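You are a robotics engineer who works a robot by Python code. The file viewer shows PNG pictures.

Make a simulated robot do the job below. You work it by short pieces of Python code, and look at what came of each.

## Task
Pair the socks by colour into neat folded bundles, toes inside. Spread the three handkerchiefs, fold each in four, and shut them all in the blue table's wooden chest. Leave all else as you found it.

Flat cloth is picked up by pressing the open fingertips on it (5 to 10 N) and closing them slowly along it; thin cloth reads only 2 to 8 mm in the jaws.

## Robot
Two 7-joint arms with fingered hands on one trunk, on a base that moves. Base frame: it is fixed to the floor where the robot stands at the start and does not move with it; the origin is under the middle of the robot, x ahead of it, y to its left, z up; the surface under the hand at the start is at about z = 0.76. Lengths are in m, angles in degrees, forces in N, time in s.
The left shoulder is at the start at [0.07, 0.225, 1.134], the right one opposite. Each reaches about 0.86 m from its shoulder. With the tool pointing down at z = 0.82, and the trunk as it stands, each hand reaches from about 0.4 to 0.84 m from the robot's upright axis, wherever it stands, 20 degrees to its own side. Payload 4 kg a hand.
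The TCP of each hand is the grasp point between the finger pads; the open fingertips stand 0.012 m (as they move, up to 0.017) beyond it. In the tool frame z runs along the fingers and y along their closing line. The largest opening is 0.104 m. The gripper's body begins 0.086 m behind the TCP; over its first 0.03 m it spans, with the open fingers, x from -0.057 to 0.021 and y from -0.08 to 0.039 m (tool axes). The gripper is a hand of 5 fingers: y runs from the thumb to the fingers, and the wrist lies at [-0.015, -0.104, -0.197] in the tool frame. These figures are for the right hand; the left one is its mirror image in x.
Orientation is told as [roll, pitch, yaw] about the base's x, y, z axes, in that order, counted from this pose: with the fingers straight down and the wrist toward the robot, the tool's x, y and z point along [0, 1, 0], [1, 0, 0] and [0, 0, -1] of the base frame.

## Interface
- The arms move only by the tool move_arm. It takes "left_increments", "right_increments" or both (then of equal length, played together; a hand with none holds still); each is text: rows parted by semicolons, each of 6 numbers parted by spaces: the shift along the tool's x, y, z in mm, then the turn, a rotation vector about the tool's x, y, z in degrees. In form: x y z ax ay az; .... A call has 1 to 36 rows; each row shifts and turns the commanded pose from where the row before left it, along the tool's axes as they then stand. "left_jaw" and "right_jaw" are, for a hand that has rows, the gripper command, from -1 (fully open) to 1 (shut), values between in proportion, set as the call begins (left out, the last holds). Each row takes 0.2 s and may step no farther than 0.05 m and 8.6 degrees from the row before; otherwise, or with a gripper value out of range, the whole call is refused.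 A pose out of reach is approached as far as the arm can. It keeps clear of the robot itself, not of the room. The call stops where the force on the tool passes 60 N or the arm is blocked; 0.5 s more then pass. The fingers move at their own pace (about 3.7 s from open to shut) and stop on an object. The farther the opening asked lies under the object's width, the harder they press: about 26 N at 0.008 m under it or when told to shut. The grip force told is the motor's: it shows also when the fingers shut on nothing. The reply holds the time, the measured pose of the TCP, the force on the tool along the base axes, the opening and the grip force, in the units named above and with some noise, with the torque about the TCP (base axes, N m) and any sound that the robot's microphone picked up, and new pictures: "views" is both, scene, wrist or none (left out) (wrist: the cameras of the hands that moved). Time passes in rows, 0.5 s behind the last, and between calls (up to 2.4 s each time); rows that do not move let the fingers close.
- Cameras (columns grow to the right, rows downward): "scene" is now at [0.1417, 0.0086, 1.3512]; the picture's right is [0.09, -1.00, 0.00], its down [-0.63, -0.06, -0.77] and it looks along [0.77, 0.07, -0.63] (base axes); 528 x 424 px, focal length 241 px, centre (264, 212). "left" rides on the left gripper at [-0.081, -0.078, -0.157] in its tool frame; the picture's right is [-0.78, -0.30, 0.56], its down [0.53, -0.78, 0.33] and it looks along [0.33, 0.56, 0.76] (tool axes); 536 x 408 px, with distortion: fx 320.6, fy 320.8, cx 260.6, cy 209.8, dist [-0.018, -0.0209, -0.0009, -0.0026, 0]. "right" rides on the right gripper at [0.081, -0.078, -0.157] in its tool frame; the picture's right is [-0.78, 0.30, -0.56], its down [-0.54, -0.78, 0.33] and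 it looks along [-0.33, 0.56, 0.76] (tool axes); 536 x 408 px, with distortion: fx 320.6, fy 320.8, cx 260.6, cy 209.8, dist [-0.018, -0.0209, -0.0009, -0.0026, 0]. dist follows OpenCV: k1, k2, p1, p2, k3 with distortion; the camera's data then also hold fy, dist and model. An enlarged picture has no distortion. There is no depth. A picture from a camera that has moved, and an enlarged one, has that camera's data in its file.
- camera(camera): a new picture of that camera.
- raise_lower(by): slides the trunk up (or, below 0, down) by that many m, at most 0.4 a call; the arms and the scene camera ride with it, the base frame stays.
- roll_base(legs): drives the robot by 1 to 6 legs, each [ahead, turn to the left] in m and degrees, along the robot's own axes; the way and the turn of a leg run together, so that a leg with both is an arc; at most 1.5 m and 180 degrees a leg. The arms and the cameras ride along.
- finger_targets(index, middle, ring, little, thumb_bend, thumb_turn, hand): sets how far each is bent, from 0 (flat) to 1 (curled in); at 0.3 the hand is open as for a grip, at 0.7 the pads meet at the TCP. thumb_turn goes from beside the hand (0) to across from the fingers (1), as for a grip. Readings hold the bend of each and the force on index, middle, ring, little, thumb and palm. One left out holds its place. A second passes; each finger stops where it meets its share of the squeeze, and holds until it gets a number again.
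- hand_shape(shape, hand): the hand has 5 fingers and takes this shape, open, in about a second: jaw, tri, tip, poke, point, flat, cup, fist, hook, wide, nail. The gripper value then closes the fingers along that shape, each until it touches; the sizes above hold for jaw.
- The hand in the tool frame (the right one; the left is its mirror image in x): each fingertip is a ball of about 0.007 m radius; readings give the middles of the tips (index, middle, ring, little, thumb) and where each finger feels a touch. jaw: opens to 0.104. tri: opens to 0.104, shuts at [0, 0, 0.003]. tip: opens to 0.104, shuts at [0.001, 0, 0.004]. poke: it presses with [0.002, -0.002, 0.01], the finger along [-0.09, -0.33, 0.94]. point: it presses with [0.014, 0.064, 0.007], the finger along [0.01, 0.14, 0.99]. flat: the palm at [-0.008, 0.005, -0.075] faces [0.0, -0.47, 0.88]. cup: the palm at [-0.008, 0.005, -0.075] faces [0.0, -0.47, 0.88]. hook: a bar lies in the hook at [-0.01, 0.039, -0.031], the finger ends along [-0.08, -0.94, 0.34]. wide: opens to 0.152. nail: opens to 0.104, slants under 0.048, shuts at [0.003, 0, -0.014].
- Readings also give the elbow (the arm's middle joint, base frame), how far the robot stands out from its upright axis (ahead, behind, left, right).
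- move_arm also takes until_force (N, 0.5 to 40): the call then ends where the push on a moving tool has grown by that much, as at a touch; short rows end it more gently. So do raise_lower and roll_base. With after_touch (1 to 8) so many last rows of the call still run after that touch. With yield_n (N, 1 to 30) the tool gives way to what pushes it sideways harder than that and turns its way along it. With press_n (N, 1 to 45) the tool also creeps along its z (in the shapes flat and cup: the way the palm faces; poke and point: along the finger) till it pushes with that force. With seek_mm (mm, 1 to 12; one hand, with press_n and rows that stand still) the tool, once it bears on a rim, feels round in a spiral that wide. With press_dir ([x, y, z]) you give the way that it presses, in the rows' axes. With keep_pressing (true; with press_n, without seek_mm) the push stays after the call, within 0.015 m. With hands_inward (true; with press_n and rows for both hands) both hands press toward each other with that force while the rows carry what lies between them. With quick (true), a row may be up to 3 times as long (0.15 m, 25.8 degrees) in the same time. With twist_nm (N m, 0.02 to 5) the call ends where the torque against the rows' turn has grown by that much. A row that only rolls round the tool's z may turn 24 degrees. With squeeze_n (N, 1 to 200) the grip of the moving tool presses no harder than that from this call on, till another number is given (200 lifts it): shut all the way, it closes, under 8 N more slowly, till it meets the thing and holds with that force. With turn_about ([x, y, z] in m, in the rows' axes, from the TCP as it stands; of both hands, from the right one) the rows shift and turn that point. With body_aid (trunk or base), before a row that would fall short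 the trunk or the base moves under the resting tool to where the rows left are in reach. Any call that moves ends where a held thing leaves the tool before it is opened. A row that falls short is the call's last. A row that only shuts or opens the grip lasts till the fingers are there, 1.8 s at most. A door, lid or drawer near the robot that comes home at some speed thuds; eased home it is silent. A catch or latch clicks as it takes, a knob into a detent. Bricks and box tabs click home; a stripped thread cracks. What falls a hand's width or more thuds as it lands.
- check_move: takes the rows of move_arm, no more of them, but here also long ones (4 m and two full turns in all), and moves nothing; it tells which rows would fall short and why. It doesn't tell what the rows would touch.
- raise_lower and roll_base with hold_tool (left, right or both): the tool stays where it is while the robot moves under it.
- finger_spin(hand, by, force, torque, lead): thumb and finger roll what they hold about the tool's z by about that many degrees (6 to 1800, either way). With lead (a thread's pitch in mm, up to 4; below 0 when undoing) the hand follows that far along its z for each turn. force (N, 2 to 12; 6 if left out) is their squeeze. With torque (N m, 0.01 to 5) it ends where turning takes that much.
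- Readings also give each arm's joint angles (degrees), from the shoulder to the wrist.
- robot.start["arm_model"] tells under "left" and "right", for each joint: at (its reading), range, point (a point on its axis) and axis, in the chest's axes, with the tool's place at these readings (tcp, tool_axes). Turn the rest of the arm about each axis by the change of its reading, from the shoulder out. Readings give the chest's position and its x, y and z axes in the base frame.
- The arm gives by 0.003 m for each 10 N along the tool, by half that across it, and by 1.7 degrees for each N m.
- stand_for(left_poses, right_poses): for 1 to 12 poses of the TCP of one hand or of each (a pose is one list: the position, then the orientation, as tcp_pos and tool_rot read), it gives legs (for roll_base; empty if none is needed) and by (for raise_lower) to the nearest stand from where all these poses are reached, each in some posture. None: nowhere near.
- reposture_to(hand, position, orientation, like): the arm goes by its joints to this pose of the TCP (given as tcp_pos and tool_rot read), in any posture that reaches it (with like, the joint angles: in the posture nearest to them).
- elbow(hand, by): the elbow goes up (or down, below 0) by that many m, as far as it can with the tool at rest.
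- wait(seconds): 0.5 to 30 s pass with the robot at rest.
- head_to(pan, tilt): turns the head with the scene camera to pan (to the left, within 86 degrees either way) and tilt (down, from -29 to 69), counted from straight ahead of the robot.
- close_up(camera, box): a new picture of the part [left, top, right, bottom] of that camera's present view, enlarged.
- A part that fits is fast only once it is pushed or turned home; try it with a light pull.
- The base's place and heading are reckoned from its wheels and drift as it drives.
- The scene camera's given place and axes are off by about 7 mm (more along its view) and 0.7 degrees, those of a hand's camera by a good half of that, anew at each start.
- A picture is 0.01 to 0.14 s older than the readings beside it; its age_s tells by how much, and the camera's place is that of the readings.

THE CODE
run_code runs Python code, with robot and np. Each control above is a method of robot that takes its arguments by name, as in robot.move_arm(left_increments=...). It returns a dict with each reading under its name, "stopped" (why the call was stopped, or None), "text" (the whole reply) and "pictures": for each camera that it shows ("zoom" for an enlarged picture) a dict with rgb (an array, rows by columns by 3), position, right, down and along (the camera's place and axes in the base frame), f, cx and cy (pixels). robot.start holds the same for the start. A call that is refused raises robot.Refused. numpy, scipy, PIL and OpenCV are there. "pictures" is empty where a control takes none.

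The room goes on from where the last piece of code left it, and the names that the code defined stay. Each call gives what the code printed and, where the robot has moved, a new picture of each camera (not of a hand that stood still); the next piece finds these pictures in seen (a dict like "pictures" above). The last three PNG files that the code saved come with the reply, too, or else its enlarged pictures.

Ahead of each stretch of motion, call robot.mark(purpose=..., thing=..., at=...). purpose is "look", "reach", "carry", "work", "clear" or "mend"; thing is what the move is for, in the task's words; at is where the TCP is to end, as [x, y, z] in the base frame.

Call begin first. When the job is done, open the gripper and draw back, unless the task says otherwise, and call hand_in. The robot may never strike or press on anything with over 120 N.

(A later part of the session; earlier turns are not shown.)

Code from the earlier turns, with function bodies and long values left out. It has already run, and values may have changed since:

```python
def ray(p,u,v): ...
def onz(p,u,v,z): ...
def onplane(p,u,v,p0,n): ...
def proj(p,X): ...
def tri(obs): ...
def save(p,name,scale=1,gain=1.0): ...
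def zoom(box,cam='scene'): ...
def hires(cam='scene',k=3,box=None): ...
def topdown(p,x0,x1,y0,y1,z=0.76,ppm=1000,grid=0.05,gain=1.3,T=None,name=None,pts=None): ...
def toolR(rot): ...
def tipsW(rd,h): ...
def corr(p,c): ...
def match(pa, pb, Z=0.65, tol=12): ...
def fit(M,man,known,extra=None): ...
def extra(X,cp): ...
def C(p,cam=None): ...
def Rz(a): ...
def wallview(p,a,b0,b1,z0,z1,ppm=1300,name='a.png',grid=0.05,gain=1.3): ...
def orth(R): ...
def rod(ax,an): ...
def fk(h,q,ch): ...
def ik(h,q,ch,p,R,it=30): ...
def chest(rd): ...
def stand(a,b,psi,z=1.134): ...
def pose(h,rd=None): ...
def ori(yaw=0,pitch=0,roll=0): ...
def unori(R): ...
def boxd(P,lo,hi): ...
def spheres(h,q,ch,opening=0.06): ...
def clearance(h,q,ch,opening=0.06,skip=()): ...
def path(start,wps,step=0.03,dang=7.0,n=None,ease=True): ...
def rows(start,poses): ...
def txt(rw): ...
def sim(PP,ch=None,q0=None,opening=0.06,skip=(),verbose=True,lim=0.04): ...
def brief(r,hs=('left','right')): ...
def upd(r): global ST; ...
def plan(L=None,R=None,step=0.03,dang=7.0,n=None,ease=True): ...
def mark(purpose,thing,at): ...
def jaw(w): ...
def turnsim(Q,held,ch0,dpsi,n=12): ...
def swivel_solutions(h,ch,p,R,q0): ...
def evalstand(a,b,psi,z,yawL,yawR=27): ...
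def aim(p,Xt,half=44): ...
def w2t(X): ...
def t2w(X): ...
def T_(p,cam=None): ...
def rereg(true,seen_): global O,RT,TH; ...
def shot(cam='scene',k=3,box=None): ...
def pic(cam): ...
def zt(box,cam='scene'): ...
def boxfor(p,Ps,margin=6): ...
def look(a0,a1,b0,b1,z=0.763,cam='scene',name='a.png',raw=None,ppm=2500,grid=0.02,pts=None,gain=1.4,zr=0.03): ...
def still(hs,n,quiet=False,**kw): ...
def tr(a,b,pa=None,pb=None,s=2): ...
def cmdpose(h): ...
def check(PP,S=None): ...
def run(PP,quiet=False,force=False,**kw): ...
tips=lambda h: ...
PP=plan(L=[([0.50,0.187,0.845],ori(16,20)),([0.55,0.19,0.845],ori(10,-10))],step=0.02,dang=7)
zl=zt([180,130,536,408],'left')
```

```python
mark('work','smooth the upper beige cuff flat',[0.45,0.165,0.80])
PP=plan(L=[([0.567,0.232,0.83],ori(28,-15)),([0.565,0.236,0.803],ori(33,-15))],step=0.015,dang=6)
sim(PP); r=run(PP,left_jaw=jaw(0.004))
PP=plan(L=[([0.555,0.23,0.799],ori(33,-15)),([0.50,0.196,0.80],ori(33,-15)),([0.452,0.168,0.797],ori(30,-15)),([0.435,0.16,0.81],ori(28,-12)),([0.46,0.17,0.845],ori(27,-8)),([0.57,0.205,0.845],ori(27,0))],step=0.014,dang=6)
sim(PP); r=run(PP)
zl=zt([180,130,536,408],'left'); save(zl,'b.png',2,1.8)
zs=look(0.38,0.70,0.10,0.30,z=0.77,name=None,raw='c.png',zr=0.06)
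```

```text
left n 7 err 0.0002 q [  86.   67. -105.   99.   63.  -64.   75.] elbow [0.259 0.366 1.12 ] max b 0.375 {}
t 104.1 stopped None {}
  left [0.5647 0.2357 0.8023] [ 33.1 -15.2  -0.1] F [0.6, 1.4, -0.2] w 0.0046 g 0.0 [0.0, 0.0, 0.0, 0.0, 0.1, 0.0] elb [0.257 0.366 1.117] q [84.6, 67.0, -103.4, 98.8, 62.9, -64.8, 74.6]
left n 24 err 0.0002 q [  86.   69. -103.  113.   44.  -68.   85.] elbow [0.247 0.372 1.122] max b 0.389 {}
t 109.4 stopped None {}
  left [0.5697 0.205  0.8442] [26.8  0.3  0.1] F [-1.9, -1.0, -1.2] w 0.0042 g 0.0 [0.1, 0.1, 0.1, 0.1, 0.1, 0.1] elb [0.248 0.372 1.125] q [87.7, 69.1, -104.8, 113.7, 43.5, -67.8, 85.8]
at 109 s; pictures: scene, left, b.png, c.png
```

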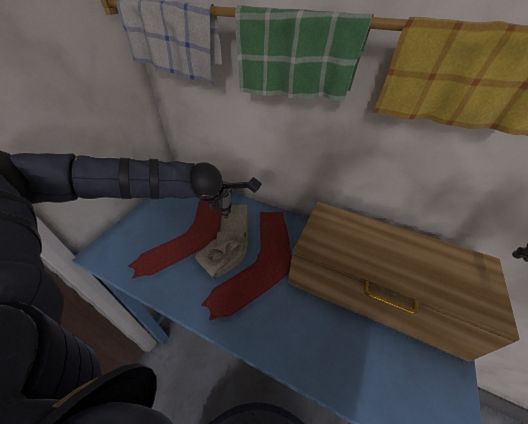

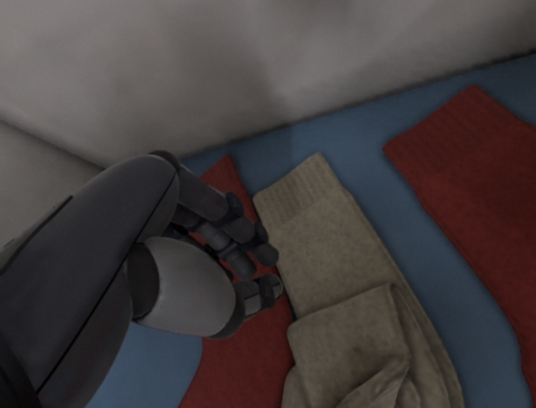

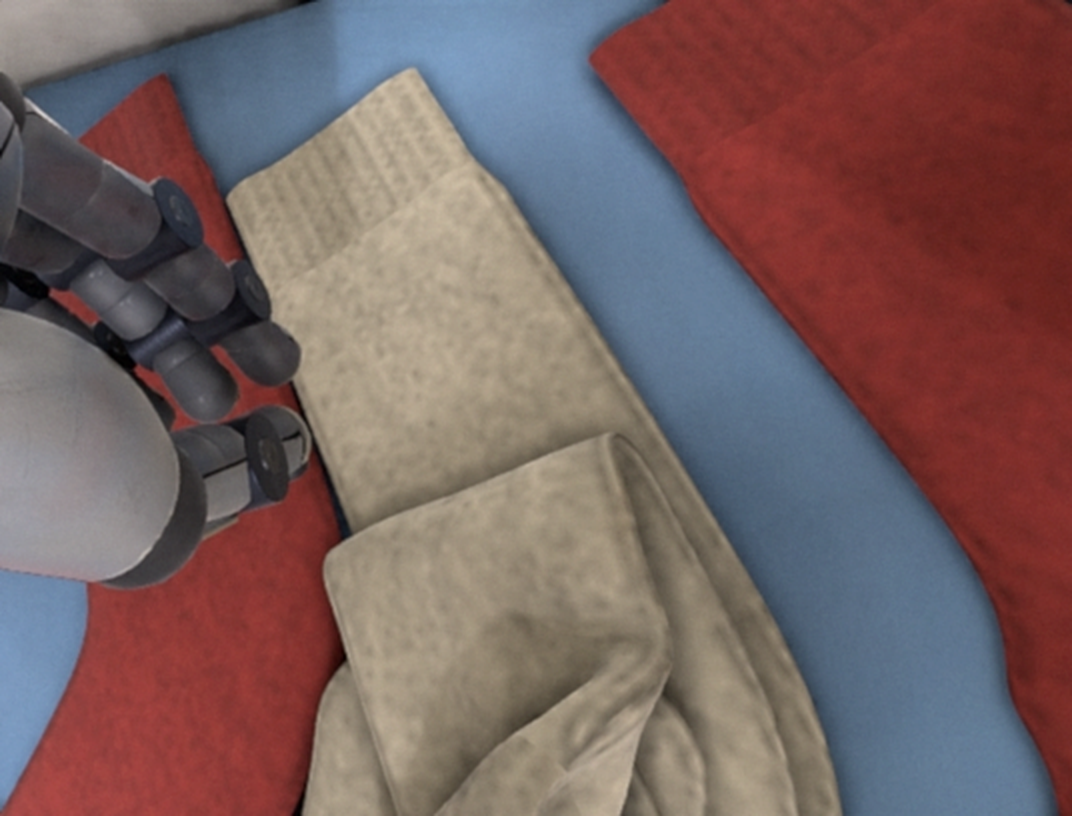

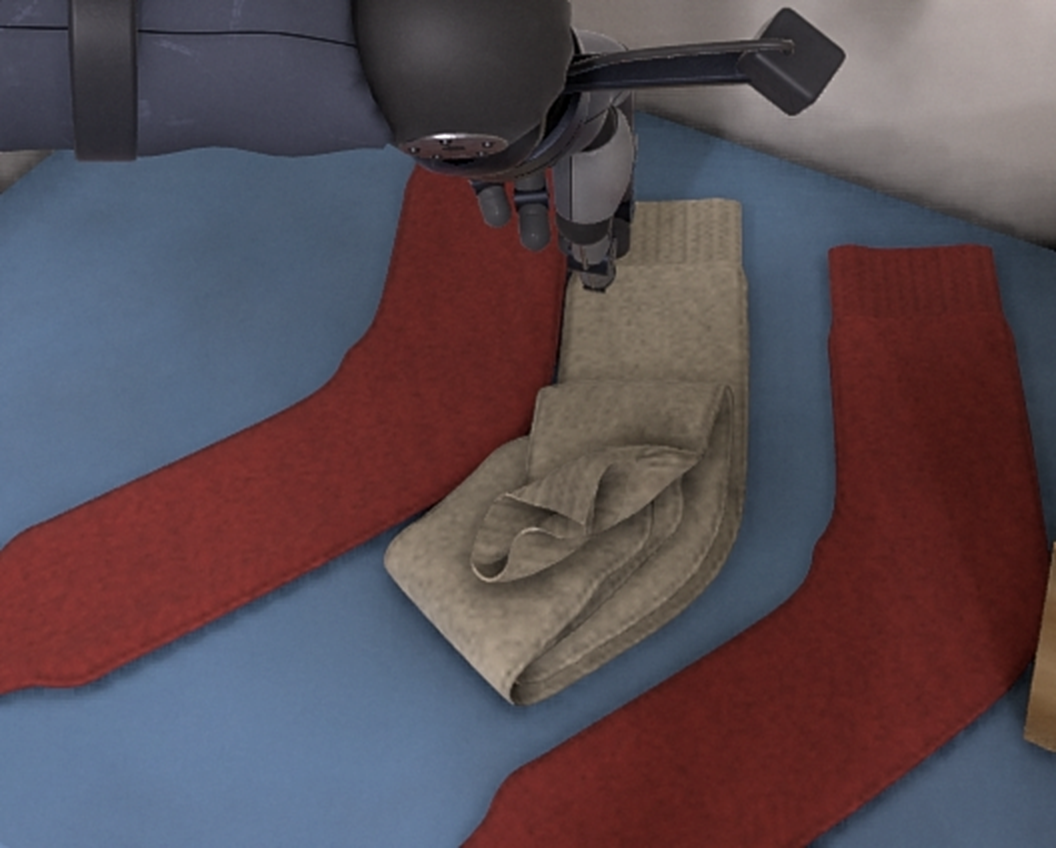

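```python
zs=look(0.42,0.56,0.12,0.23,z=0.79,name='a.png',raw='c.png',zr=0.02,ppm=5000,gain=1.7)
```

```text
at 109 s; pictures: a.png, c.png
```

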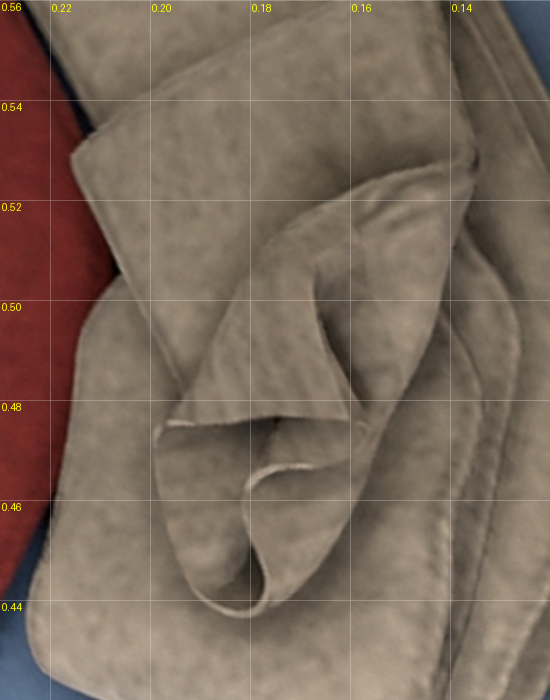

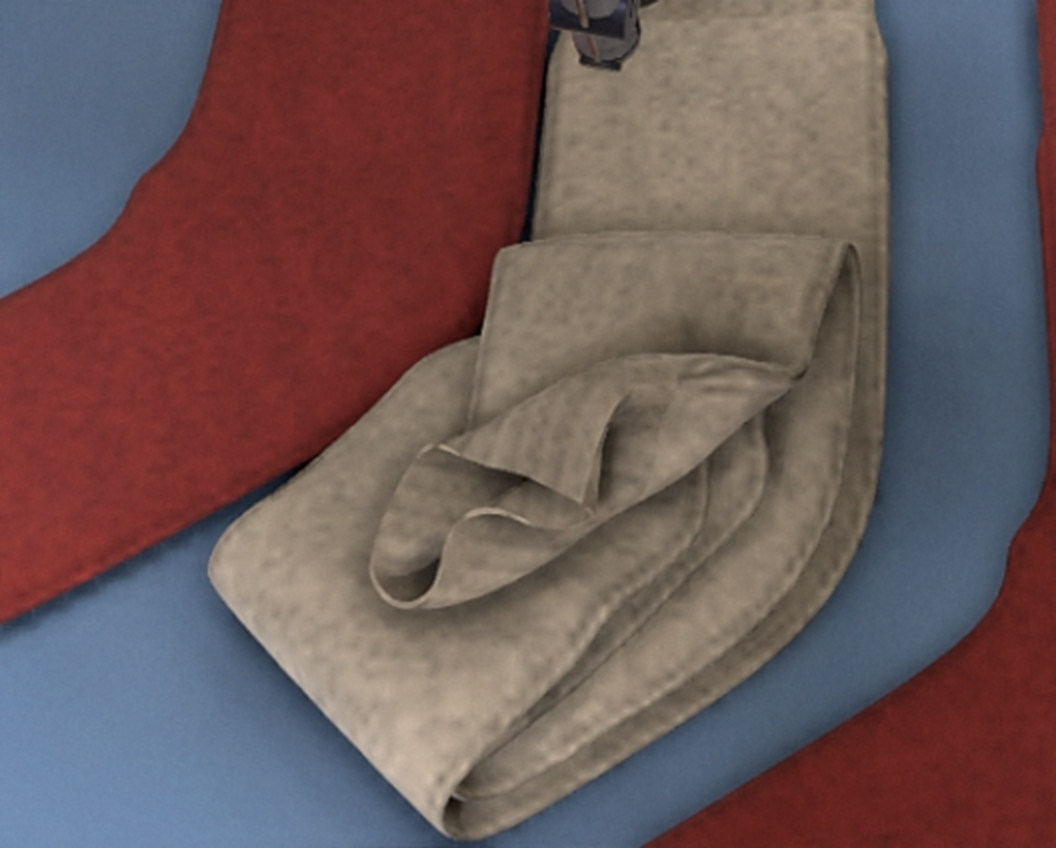

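```python
PP=plan(L=[([0.525,0.2,0.84],ori(48,-22)),([0.508,0.192,0.81],ori(58,-30))],step=0.018,dang=7)
sim(PP); r=run(PP,left_jaw=jaw(0.03))
PP=plan(L=[([0.503,0.184,0.8065],ori(58,-30)),([0.478,0.14,0.805],ori(58,-30)),([0.452,0.098,0.798],ori(58,-30)),([0.445,0.09,0.82],ori(55,-25)),([0.50,0.14,0.85],ori(40,-12)),([0.60,0.21,0.84],ori(27,0))],step=0.014,dang=6)
sim(PP); r=run(PP)
zs=look(0.38,0.70,0.08,0.30,z=0.77,name=None,raw='c.png',zr=0.03,gain=1.7)
```

```text
left n 8 err 0.0000 q [  85.   69. -102.  104.   77.  -75.   97.] elbow [0.25  0.371 1.119] max b 0.371 {}
t 111.3 stopped None {}
  left [0.5073 0.1922 0.8095] [ 58.4 -30.1   0.2] F [0.8, 0.6, 0.2] w 0.0304 g 0.0 [0.1, 0.1, 0.0, 0.0, 0.0, 0.1] elb [0.249 0.371 1.116] q [83.4, 68.7, -100.1, 104.3, 76.4, -75.8, 97.1]
left n 26 err 0.0002 q [  88.   65. -105.  106.   46.  -65.   83.] elbow [0.267 0.362 1.124] max b 0.370 {}
t 116.9 stopped None {}
  left [0.6005 0.2103 0.8395] [27.1 -0.   0.2] F [-1.3, -1.3, -0.8] w 0.0304 g 0.1 [0.0, 0.0, 0.1, 0.1, 0.0, 0.0] elb [0.268 0.361 1.125] q [88.5, 65.1, -105.6, 106.3, 45.9, -65.1, 83.6]
at 117 s; pictures: scene, left, c.png
```

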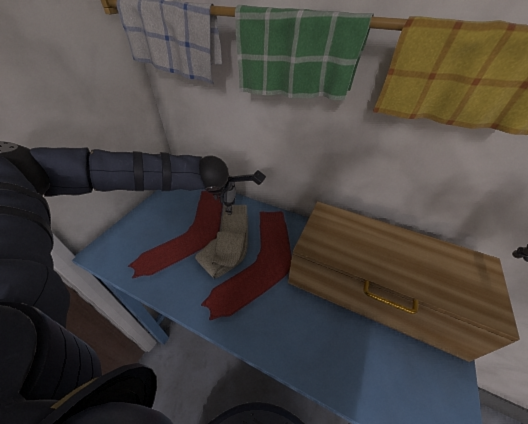

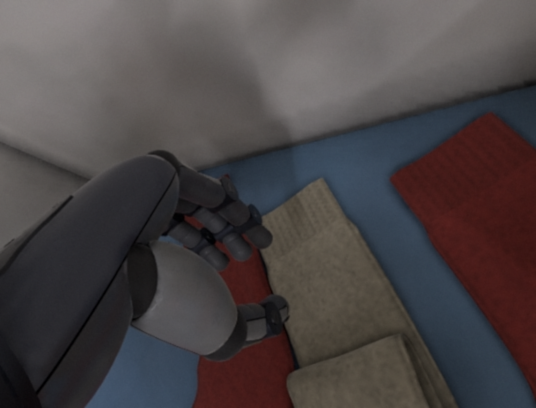

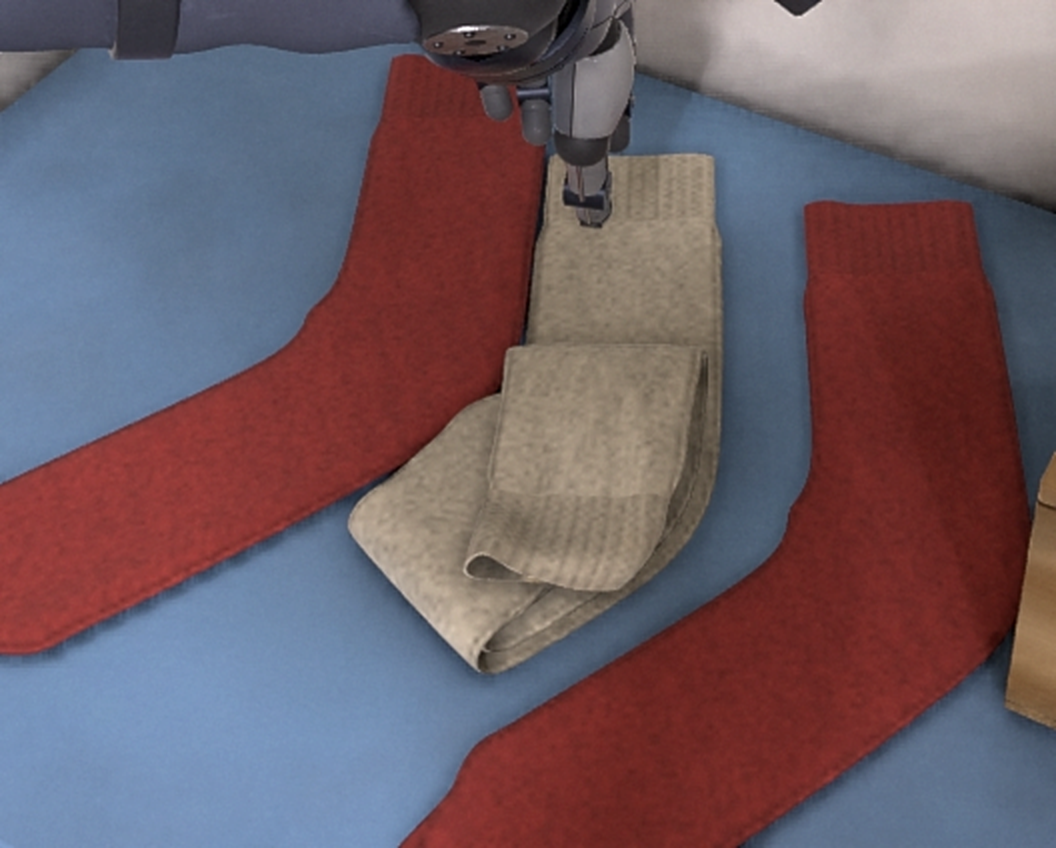

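```python
mark('reach','cuff of the lower beige sock',[0.66,0.226,0.775])
PP=plan(L=[([0.65,0.223,0.805],ori(25,0)),([0.66,0.226,0.777],ori(24,0))],step=0.016)
sim(PP); r=run(PP)
zl=look(0.60,0.72,0.17,0.29,z=0.765,cam='left',name='a.png',pts=tips('left'),ppm=4000,gain=1.8)
r=still('left',3,press_n=6)
r=still('left',1,press_n=6,left_jaw=1)
zl=zt([180,190,400,380],'left'); save(zl,'b.png',2,1.8)
zs=look(0.38,0.70,0.08,0.30,z=0.775,name='c.png',zr=0.03,gain=1.7,pts=[pose('left')[0]])
```

```text
left n 7 err 0.0001 q [  82.   56. -107.   87.   46.  -51.   78.] elbow [0.309 0.333 1.101] max b 0.359 {'wall': (0.022, 'fing', 6), 'table': (0.035, 'thumb', 6)}
t 118.7 stopped None {}
  left [0.66   0.2258 0.777 ] [23.7 -0.1 -0.2] F [-0.9, 0.6, 1.1] w 0.0304 g 0.1 [0.1, 0.0, 0.0, 0.0, 0.0, 0.0] elb [0.309 0.334 1.101] q [81.6, 56.1, -106.7, 86.7, 46.4, -50.9, 77.9]
t 119.6 stopped None {'left_mean force': [-0.47, 1.22, 1.32], 'right_mean force': [-0.55, -1.27, 0.88]}
  left [0.6604 0.2256 0.7739] [23.7 -0.  -0.2] F [-0.3, 1.6, 2.1] w 0.0308 g 0.1 [0.0, 0.1, 0.1, 0.1, 0.0, 0.1] elb [0.309 0.332 1.099] q [81.1, 55.8, -106.6, 86.3, 46.0, -50.6, 78.2]
t 121.8 stopped None {}
  left [0.6606 0.2247 0.774 ] [23.7 -0.  -0.3] F [-1.4, 1.8, 3.9] w 0.0 g 25.9 [0.0, 0.0, 0.1, 0.1, 0.0, 0.1] elb [0.31  0.332 1.099] q [81.0, 55.8, -106.5, 86.3, 46.1, -50.5, 78.2]
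at 123 s; pictures: scene, left, a.png, b.png, c.png
```

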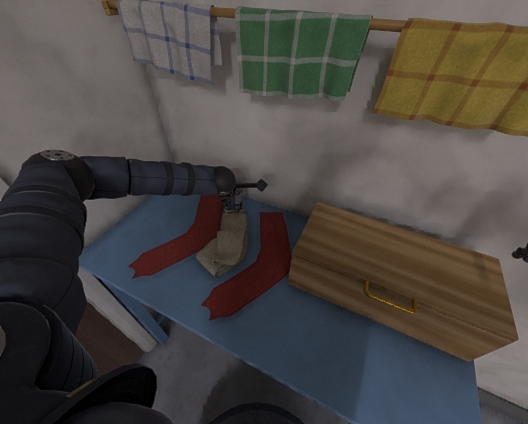

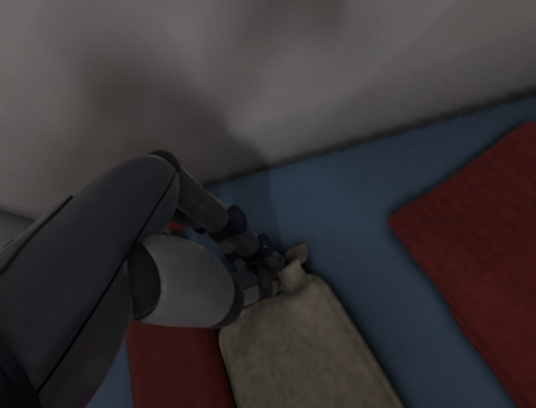

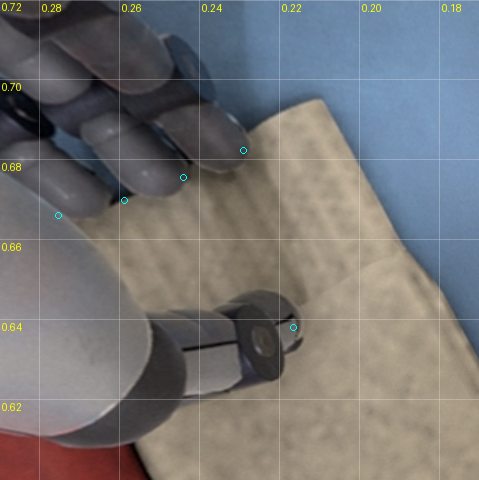

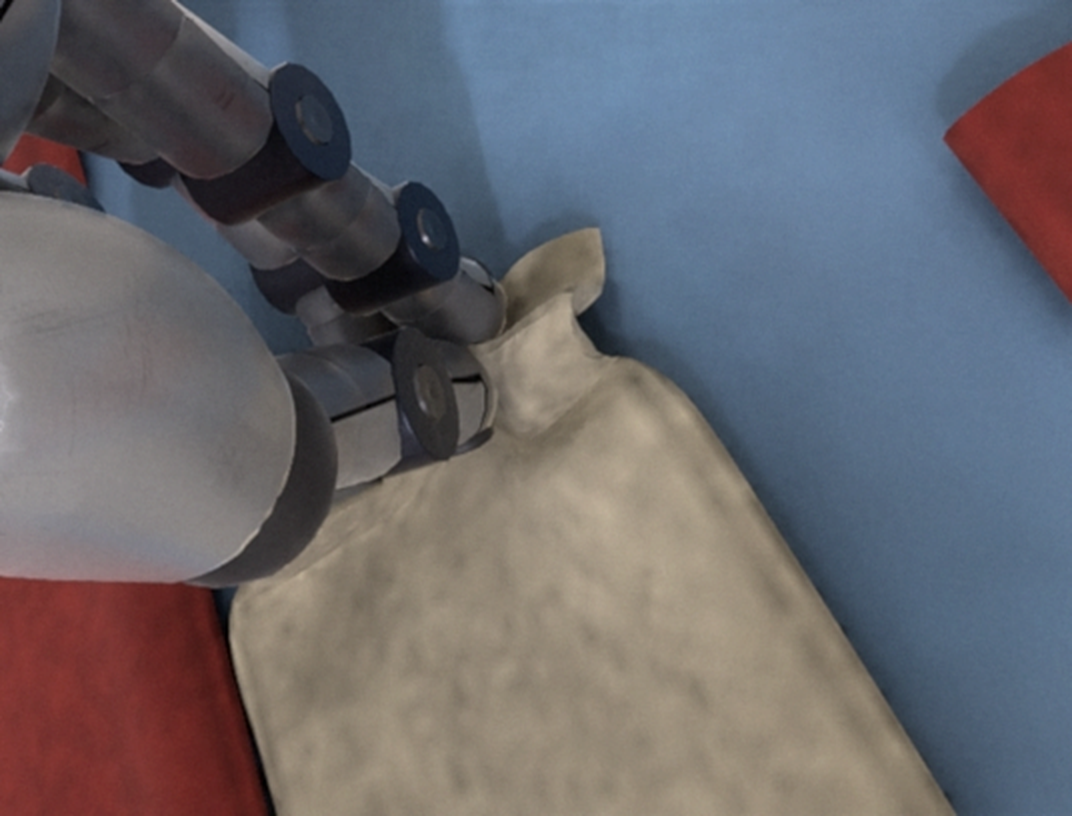

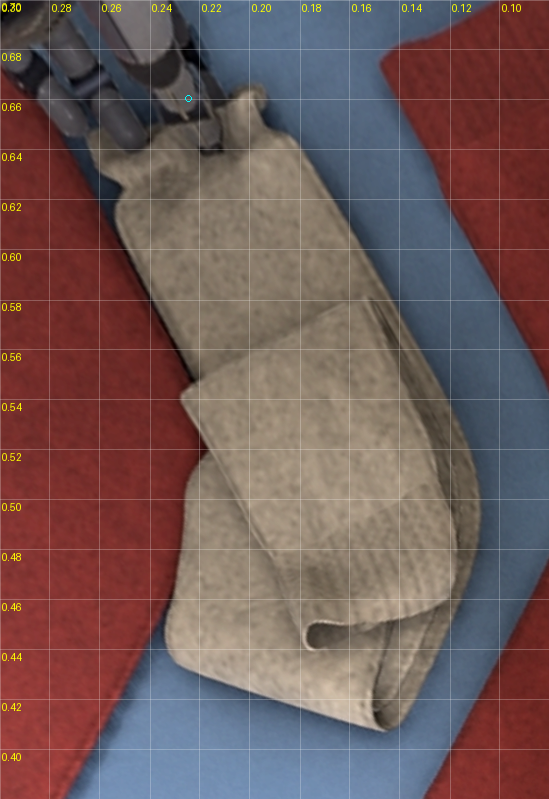

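```python
mark('work','fold the lower beige cuff over the bundle',[0.49,0.17,0.81])
PP=plan(L=[([0.652,0.222,0.80],ori(24,2)),([0.61,0.207,0.845],ori(21,12)),([0.55,0.188,0.855],ori(16,26)),([0.505,0.175,0.832],ori(12,38)),([0.49,0.172,0.814],ori(10,42))],step=0.014,dang=5)
sim(PP); r=run(PP)
zl=zt([130,100,480,400],'left'); save(zl,'b.png',2,1.8)
zs=look(0.38,0.62,0.08,0.26,z=0.785,name='a.png',raw='c.png',zr=0.03,gain=1.7,pts=[pose('left')[0]])
```

```text
left n 18 err 0.0000 q [  61.   75. -119.  129.  -44.  -78.  123.] elbow [0.198 0.384 1.077] max b 0.388 {'wall': (0.023, 'fing', 0), 'handle': (0.038, 'upper', 17), 'table': (0.037, 'thumb', 17)}
t 127.1 stopped None {}
  left [0.4896 0.171  0.8132] [10.3 41.9 -0.1] F [-2.8, -3.4, -4.3] w 0.0 g 25.8 [0.1, 0.0, 0.1, 0.1, 0.0, 0.0] elb [0.197 0.385 1.074] q [58.6, 74.7, -116.5, 129.6, -43.8, -78.6, 122.4]
at 129 s; pictures: scene, left, b.png, a.png, c.png
```

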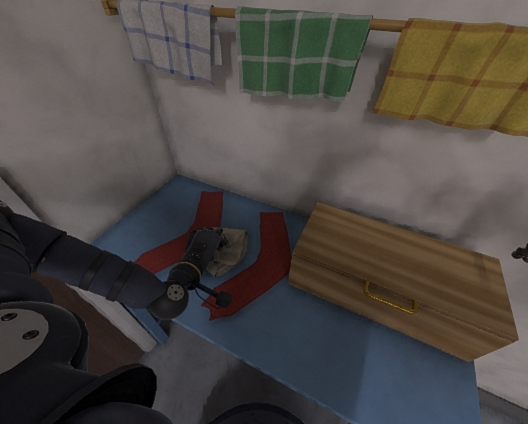

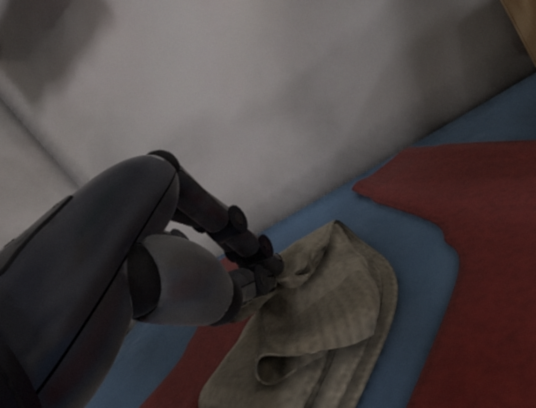

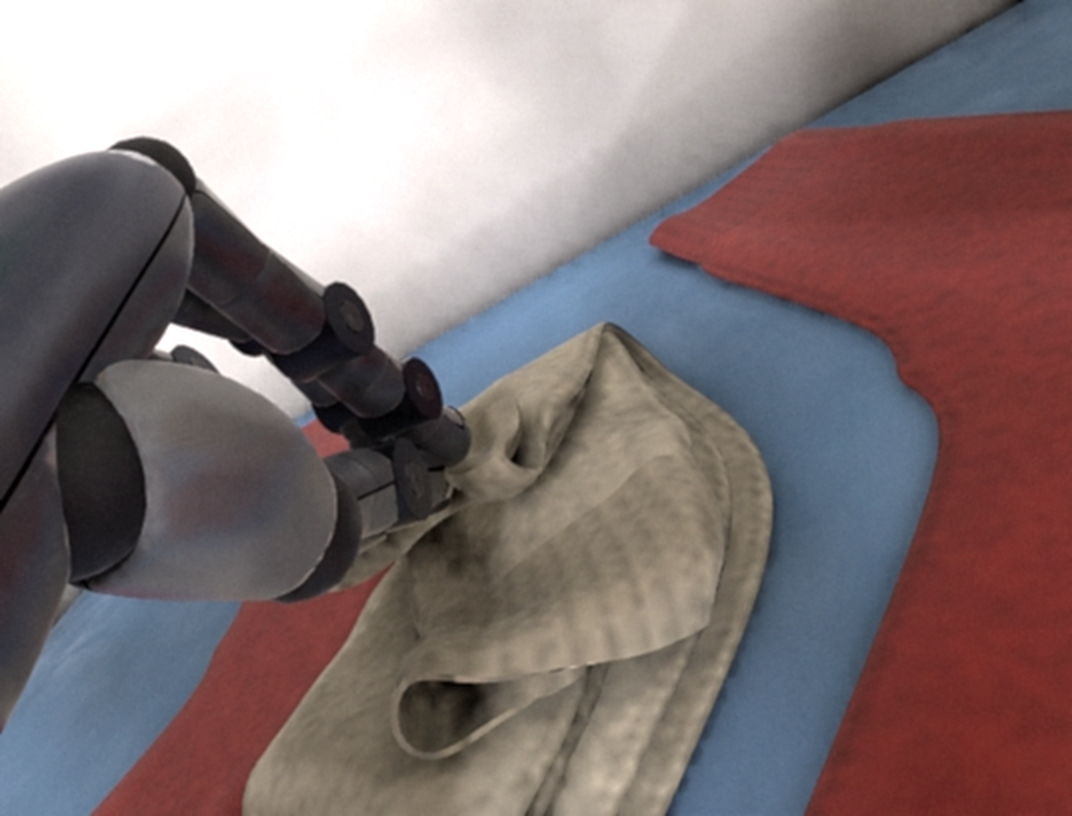

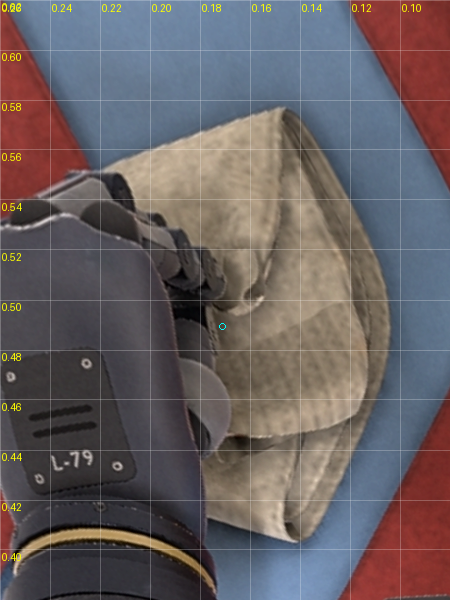

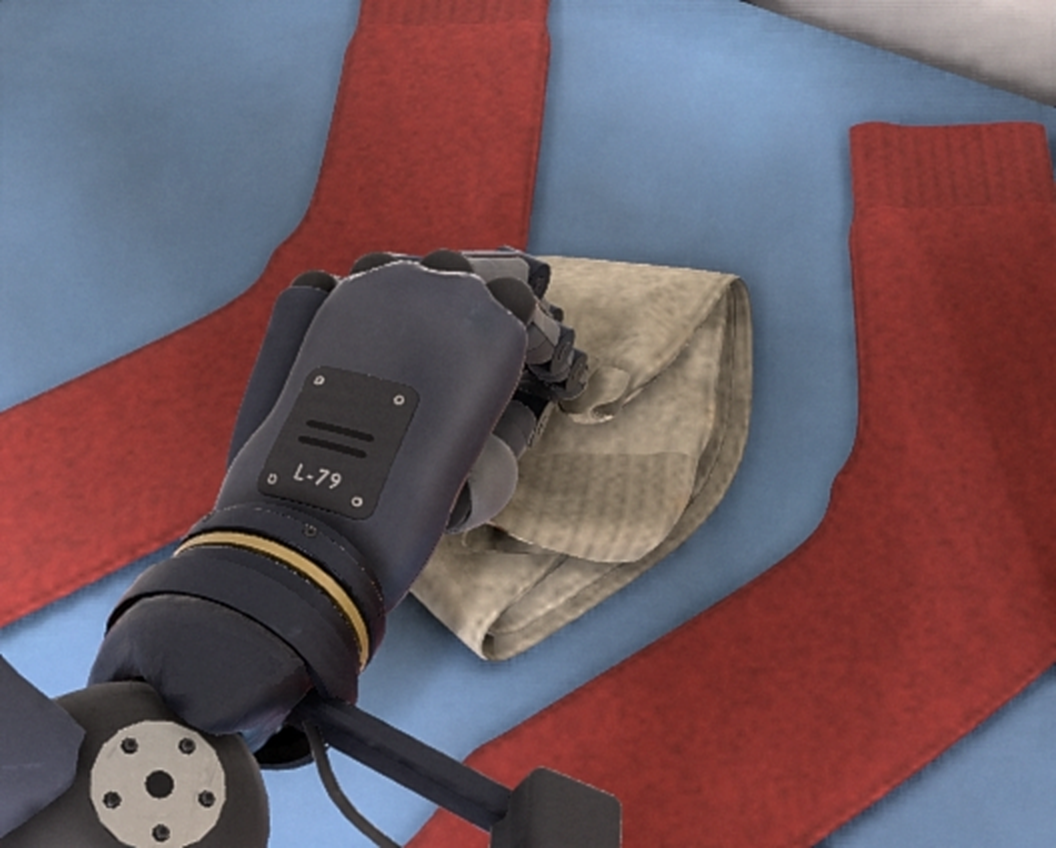

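```python
mark('clear','lower beige cuff',[0.53,0.18,0.83])
PP=plan(L=[([0.486,0.171,0.818],ori(10,42)),([0.48,0.171,0.826],ori(10,40))],n=4)
r=run(PP,left_jaw=jaw(0.03),quiet=True)
PP=plan(L=[([0.49,0.173,0.848],ori(11,20)),([0.525,0.18,0.838],ori(14,-25))],step=0.02,dang=8)
r=run(PP)
zl=zt([180,130,536,408],'left'); save(zl,'b.png',2,1.8)
zs=look(0.38,0.62,0.08,0.26,z=0.785,name=None,raw='c.png',zr=0.03,gain=1.7)
```

```text
t 132.7 stopped None {}
  left [0.5247 0.1802 0.8373] [ 14.1 -25.    0.1] F [0.1, -0.6, -1.0] w 0.0315 g 0.0 [0.1, 0.1, 0.0, 0.0, 0.1, 0.0] elb [0.262 0.365 1.13 ] q [89.4, 66.4, -102.7, 104.3, 76.2, -70.2, 55.7]
at 133 s; pictures: scene, left, b.png, c.png
```

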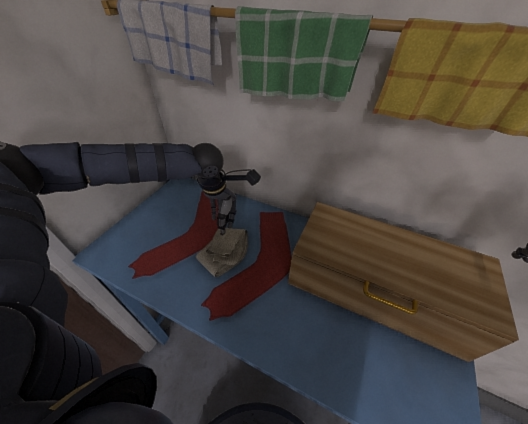

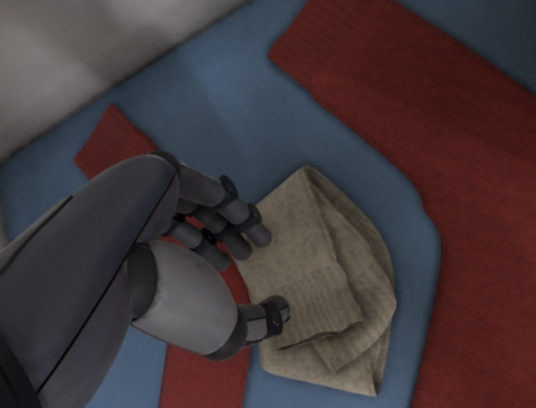

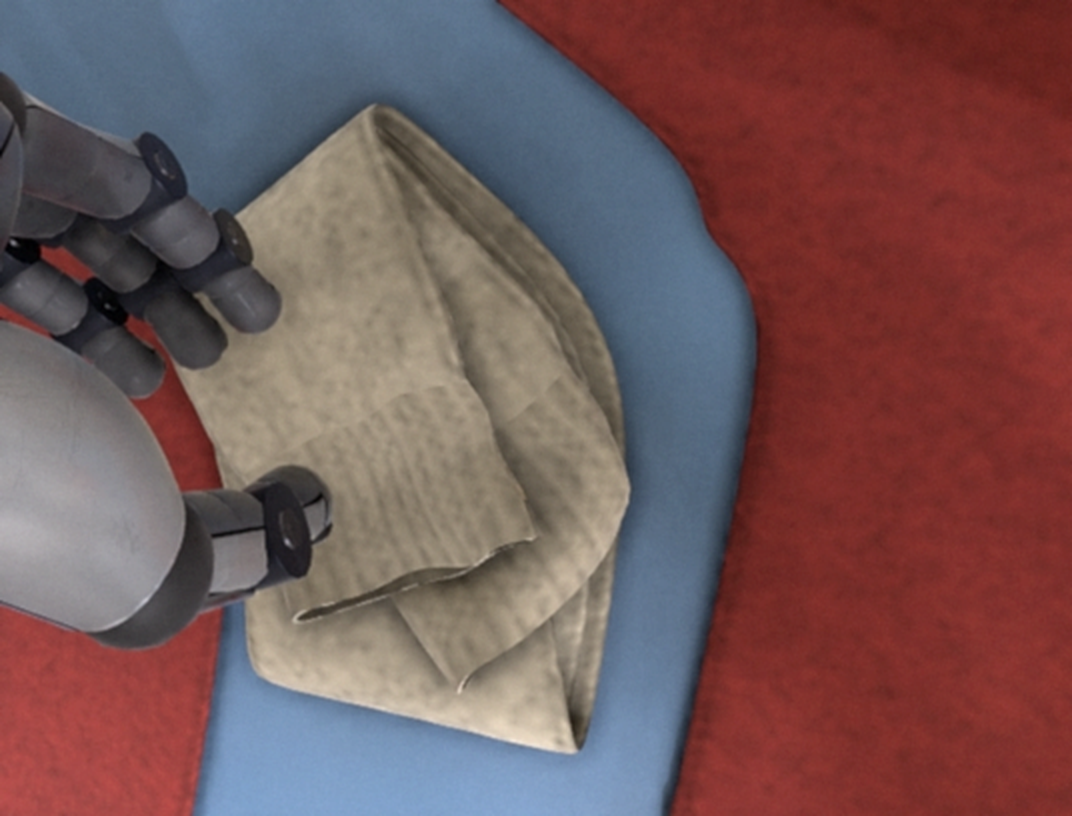

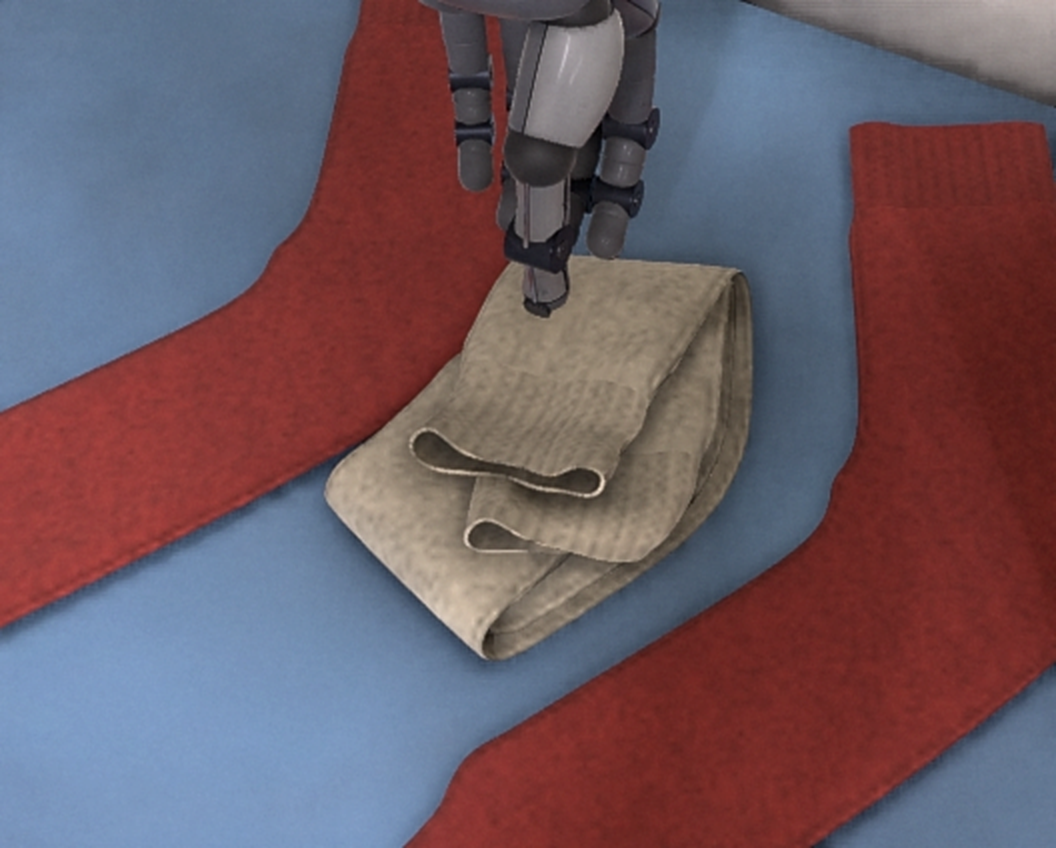

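```python
topdown(zs,0.38,0.60,0.08,0.26,z=0.78,name='a.png',ppm=4000,grid=0.02,gain=1.6)
tr((600,493),(537,538)); tr((413,440),(293,620)); tr((737,270),(375,105)); tr((488,658),(578,752)); tr((470,545),(460,692))
PP=plan(L=[([0.50,0.17,0.845],ori(-30,-12)),([0.484,0.166,0.82],ori(-90,0))],step=0.02,dang=8)
Q=sim(PP); print(check(PP))
s0=PP['left'][-1]
P2=path(s0,[([0.484,0.166,0.775],ori(-90)),([0.484,0.166,0.86],ori(-90)),([0.41,0.03,0.87],ori(-50)),([0.385,-0.13,0.85],ori(-20)),([0.385,-0.13,0.78],ori(-20))])
sim({'left':P2},q0=Q)
```

```text
[0.4703 0.1414 0.7889] [0.001 0.001]
[0.4607 0.2099 0.7894] [0.0011 0.0011]
[0.5842 0.1498 0.7795] [0.0012 0.0012]
[0.4101 0.1504 0.7703] [0.0027 0.0027]
[0.4357 0.1714 0.7861] [0.0021 0.0021]
left n 15 err 0.0002 q [  81.   73. -100.   97.  123.  -60.  -80.] elbow [0.226 0.381 1.115] max b 0.390 {}
True
left n 19 err 0.0158 q [  62.   30. -102.  134.   17.  -88.   88.] elbow [0.369 0.22  0.994] max b 0.394 {'table': (0.033, 'thumb', 1), 'chest': (0.001, 'fing', 12), 'chandle': (0.027, 'fing', 15)}
at 133 s; pictures: scene, a.png
```

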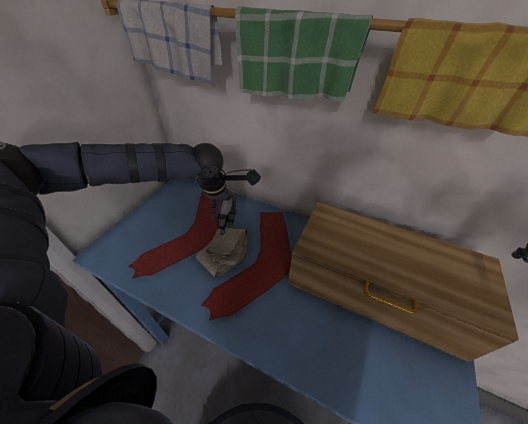

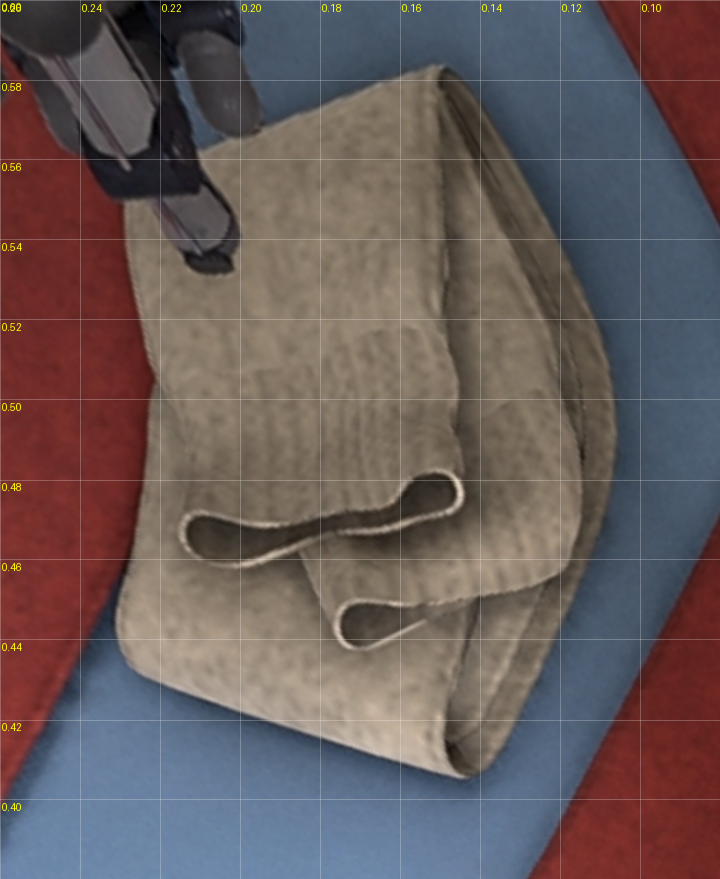

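```python
PP=plan(L=[([0.54,0.25,0.89],ori(8,-8)),([0.55,0.36,0.91],ori(0,0))],R=[([0.50,-0.2,0.985],ori(35)),([0.485,0.03,0.95],ori(70)),([0.487,0.15,0.86],ori(88)),([0.487,0.166,0.815],ori(90))],step=0.035,dang=7)
# the left hand is done after the first half
n=len(PP['right']); Lp=path(pose('left'),[([0.54,0.25,0.89],ori(8,-8)),([0.55,0.36,0.91],ori(0,0))],n=10); PP['left']=Lp+[Lp[-1]]*(n-10)
Q=sim(PP); print(check(PP))
s0=PP['right'][-1]
P2=path(s0,[([0.487,0.166,0.775],ori(90)),([0.487,0.166,0.85],ori(90)),([0.39,0.03,0.87],ori(65)),([0.365,-0.2,0.86],ori(25)),([0.365,-0.33,0.83],ori(0)),([0.365,-0.33,0.78],ori(0))])
sim({'right':P2},q0=Q)
```

```text
left n 20 err 0.0000 q [ 94.  89. -99.  97.  83. -48.  11.] elbow [0.137 0.401 1.135] max b 0.401 {}
right n 20 err 0.0585 q [  83.  -19. -107.   67. -101.   35. -171.] elbow [ 0.412 -0.257  1.095] max b -0.255 {}
between arms (np.float64(0.121), 'cam', 'palm', 17)
['right hand would fall short: row 16, 17, 18, 19, 20 (row 16: joint 7 at its end (1 is at the shoulder); short by 0.012 m and 2.0 degrees; no clear posture reaches the last pose from here; it does with the base 0.1 m ahead and 0.0 to the left and the trunk moved by -0.15; it does with the tool turned by [14.0, 5.0, 0.0] degrees about the base axes; with body_aid the robot looks for a place from which the rows are in reach)']
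False
right n 25 err 0.0578 q [  97.   37. -145.  143. -163.   78.  -52.] elbow [ 0.376 -0.571  1.152] max b -0.241 {'table': (0.032, 'thumb', 24), 'chest': (0.012, 'fing', 20), 'chandle': (-0.012, 'fing', 19)}
at 133 s; pictures: scene
```

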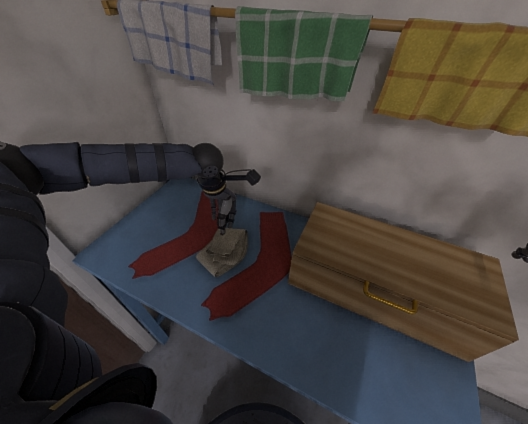

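```python
PP=plan(L=[([0.50,0.17,0.845],ori(-30,-12)),([0.487,0.166,0.82],ori(-90,0))],step=0.02,dang=8)
Q=sim(PP); s0=PP['left'][-1]
for (a,b,yw) in((0.37,-0.24,-60),(0.37,-0.24,-45),(0.37,-0.2,-45),(0.375,-0.2,-75),(0.37,-0.07,-45),(0.37,-0.07,-60)):
    P2=path(s0,[([0.487,0.166,0.85],ori(-90)),([0.39,0.04,0.86],ori(-80)),([a,b,0.83],ori(yw)),([a,b,0.775],ori(yw))],step=0.04,dang=8)
    print((a,b,yw)); sim({'left':P2},q0=Q); check({'left':PP['left'][::2][:-1]+[s0]+P2})
```

```text
left n 15 err 0.0002 q [  81.   73. -100.   97.  124.  -60.  -81.] elbow [0.228 0.38  1.115] max b 0.390 {}
(0.37, -0.24, -60)
left n 15 err 0.0001 q [  67.   19. -102.  121.   31.  -61.   55.] elbow [0.402 0.158 1.007] max b 0.392 {'table': (0.033, 'thumb', 14), 'chest': (0.033, 'fing', 6), 'chandle': (0.005, 'fing', 9)}
(0.37, -0.24, -45)
left n 15 err 0.0001 q [  65.   16. -103.  123.   24.  -74.   72.] elbow [0.401 0.14  0.994] max b 0.392 {'table': (0.033, 'thumb', 14), 'chest': (0.032, 'fing', 6), 'chandle': (0.004, 'fing', 10)}
(0.37, -0.2, -45)
left n 14 err 0.0001 q [  64.   23. -103.  128.   23.  -72.   70.] elbow [0.388 0.183 0.997] max b 0.392 {'table': (0.033, 'thumb', 13), 'chest': (0.032, 'fing', 6), 'chandle': (0.005, 'fing', 10)}
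(0.375, -0.2, -75)
left n 14 err 0.0001 q [  70.   28. -104.  122.   44.  -48.   33.] elbow [0.392 0.208 1.031] max b 0.392 {'table': (0.033, 'thumb', 13), 'chest': (0.033, 'fing', 6), 'chandle': (0.006, 'fing', 9)}
(0.37, -0.07, -45)
left n 12 err 0.0116 q [  59.   53. -100.  139.   21.  -59.   56.] elbow [0.296 0.321 1.023] max b 0.391 {'table': (0.033, 'thumb', 11), 'chest': (0.026, 'fing', 8)}
['left hand would fall short: row 17, 18 (row 17: joint 4 at its end (1 is at the shoulder); short by 0.017 m and 6.0 degrees; another posture of the arm reaches the last pose; with body_aid the robot looks for a place from which the rows are in reach)']
(0.37, -0.07, -60)
left n 11 err 0.0000 q [  67.   54. -105.  136.   33.  -46.   39.] elbow [0.301 0.327 1.05 ] max b 0.391 {'table': (0.033, 'thumb', 10), 'chest': (0.035, 'fing', 6)}
at 133 s; pictures: scene
```

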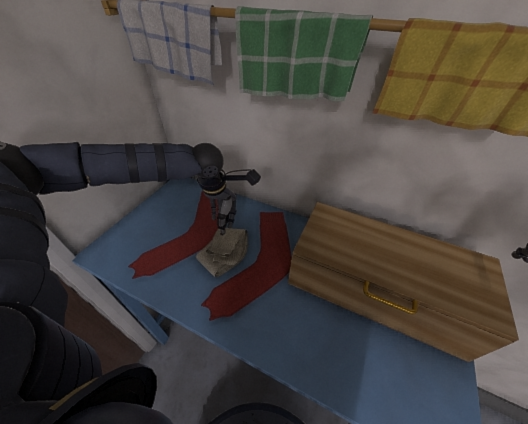

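```python
mark('reach','beige sock bundle',[0.487,0.166,0.775])
PP=plan(L=[([0.50,0.17,0.842],ori(-35,-10)),([0.487,0.166,0.822],ori(-85,0)),([0.487,0.166,0.805],ori(-90,0))],step=0.02,dang=8)
r=run(PP,left_jaw=jaw(0.066))
zl=look(0.39,0.60,0.08,0.26,z=0.785,cam='left',name='a.png',pts=tips('left'),ppm=3500,gain=1.7)
```

```text
t 136.1 stopped None {}
  left [0.4871 0.1658 0.8046] [-89.9   0.1  -0.1] F [-0.6, -0.9, 0.5] w 0.065 g 0.1 [0.0, 0.0, 0.0, 0.0, 0.0, 0.0] elb [0.231 0.378 1.108] q [77.4, 71.8, -98.2, 95.5, 123.2, -59.2, -81.8]
at 136 s; pictures: scene, left, a.png
```

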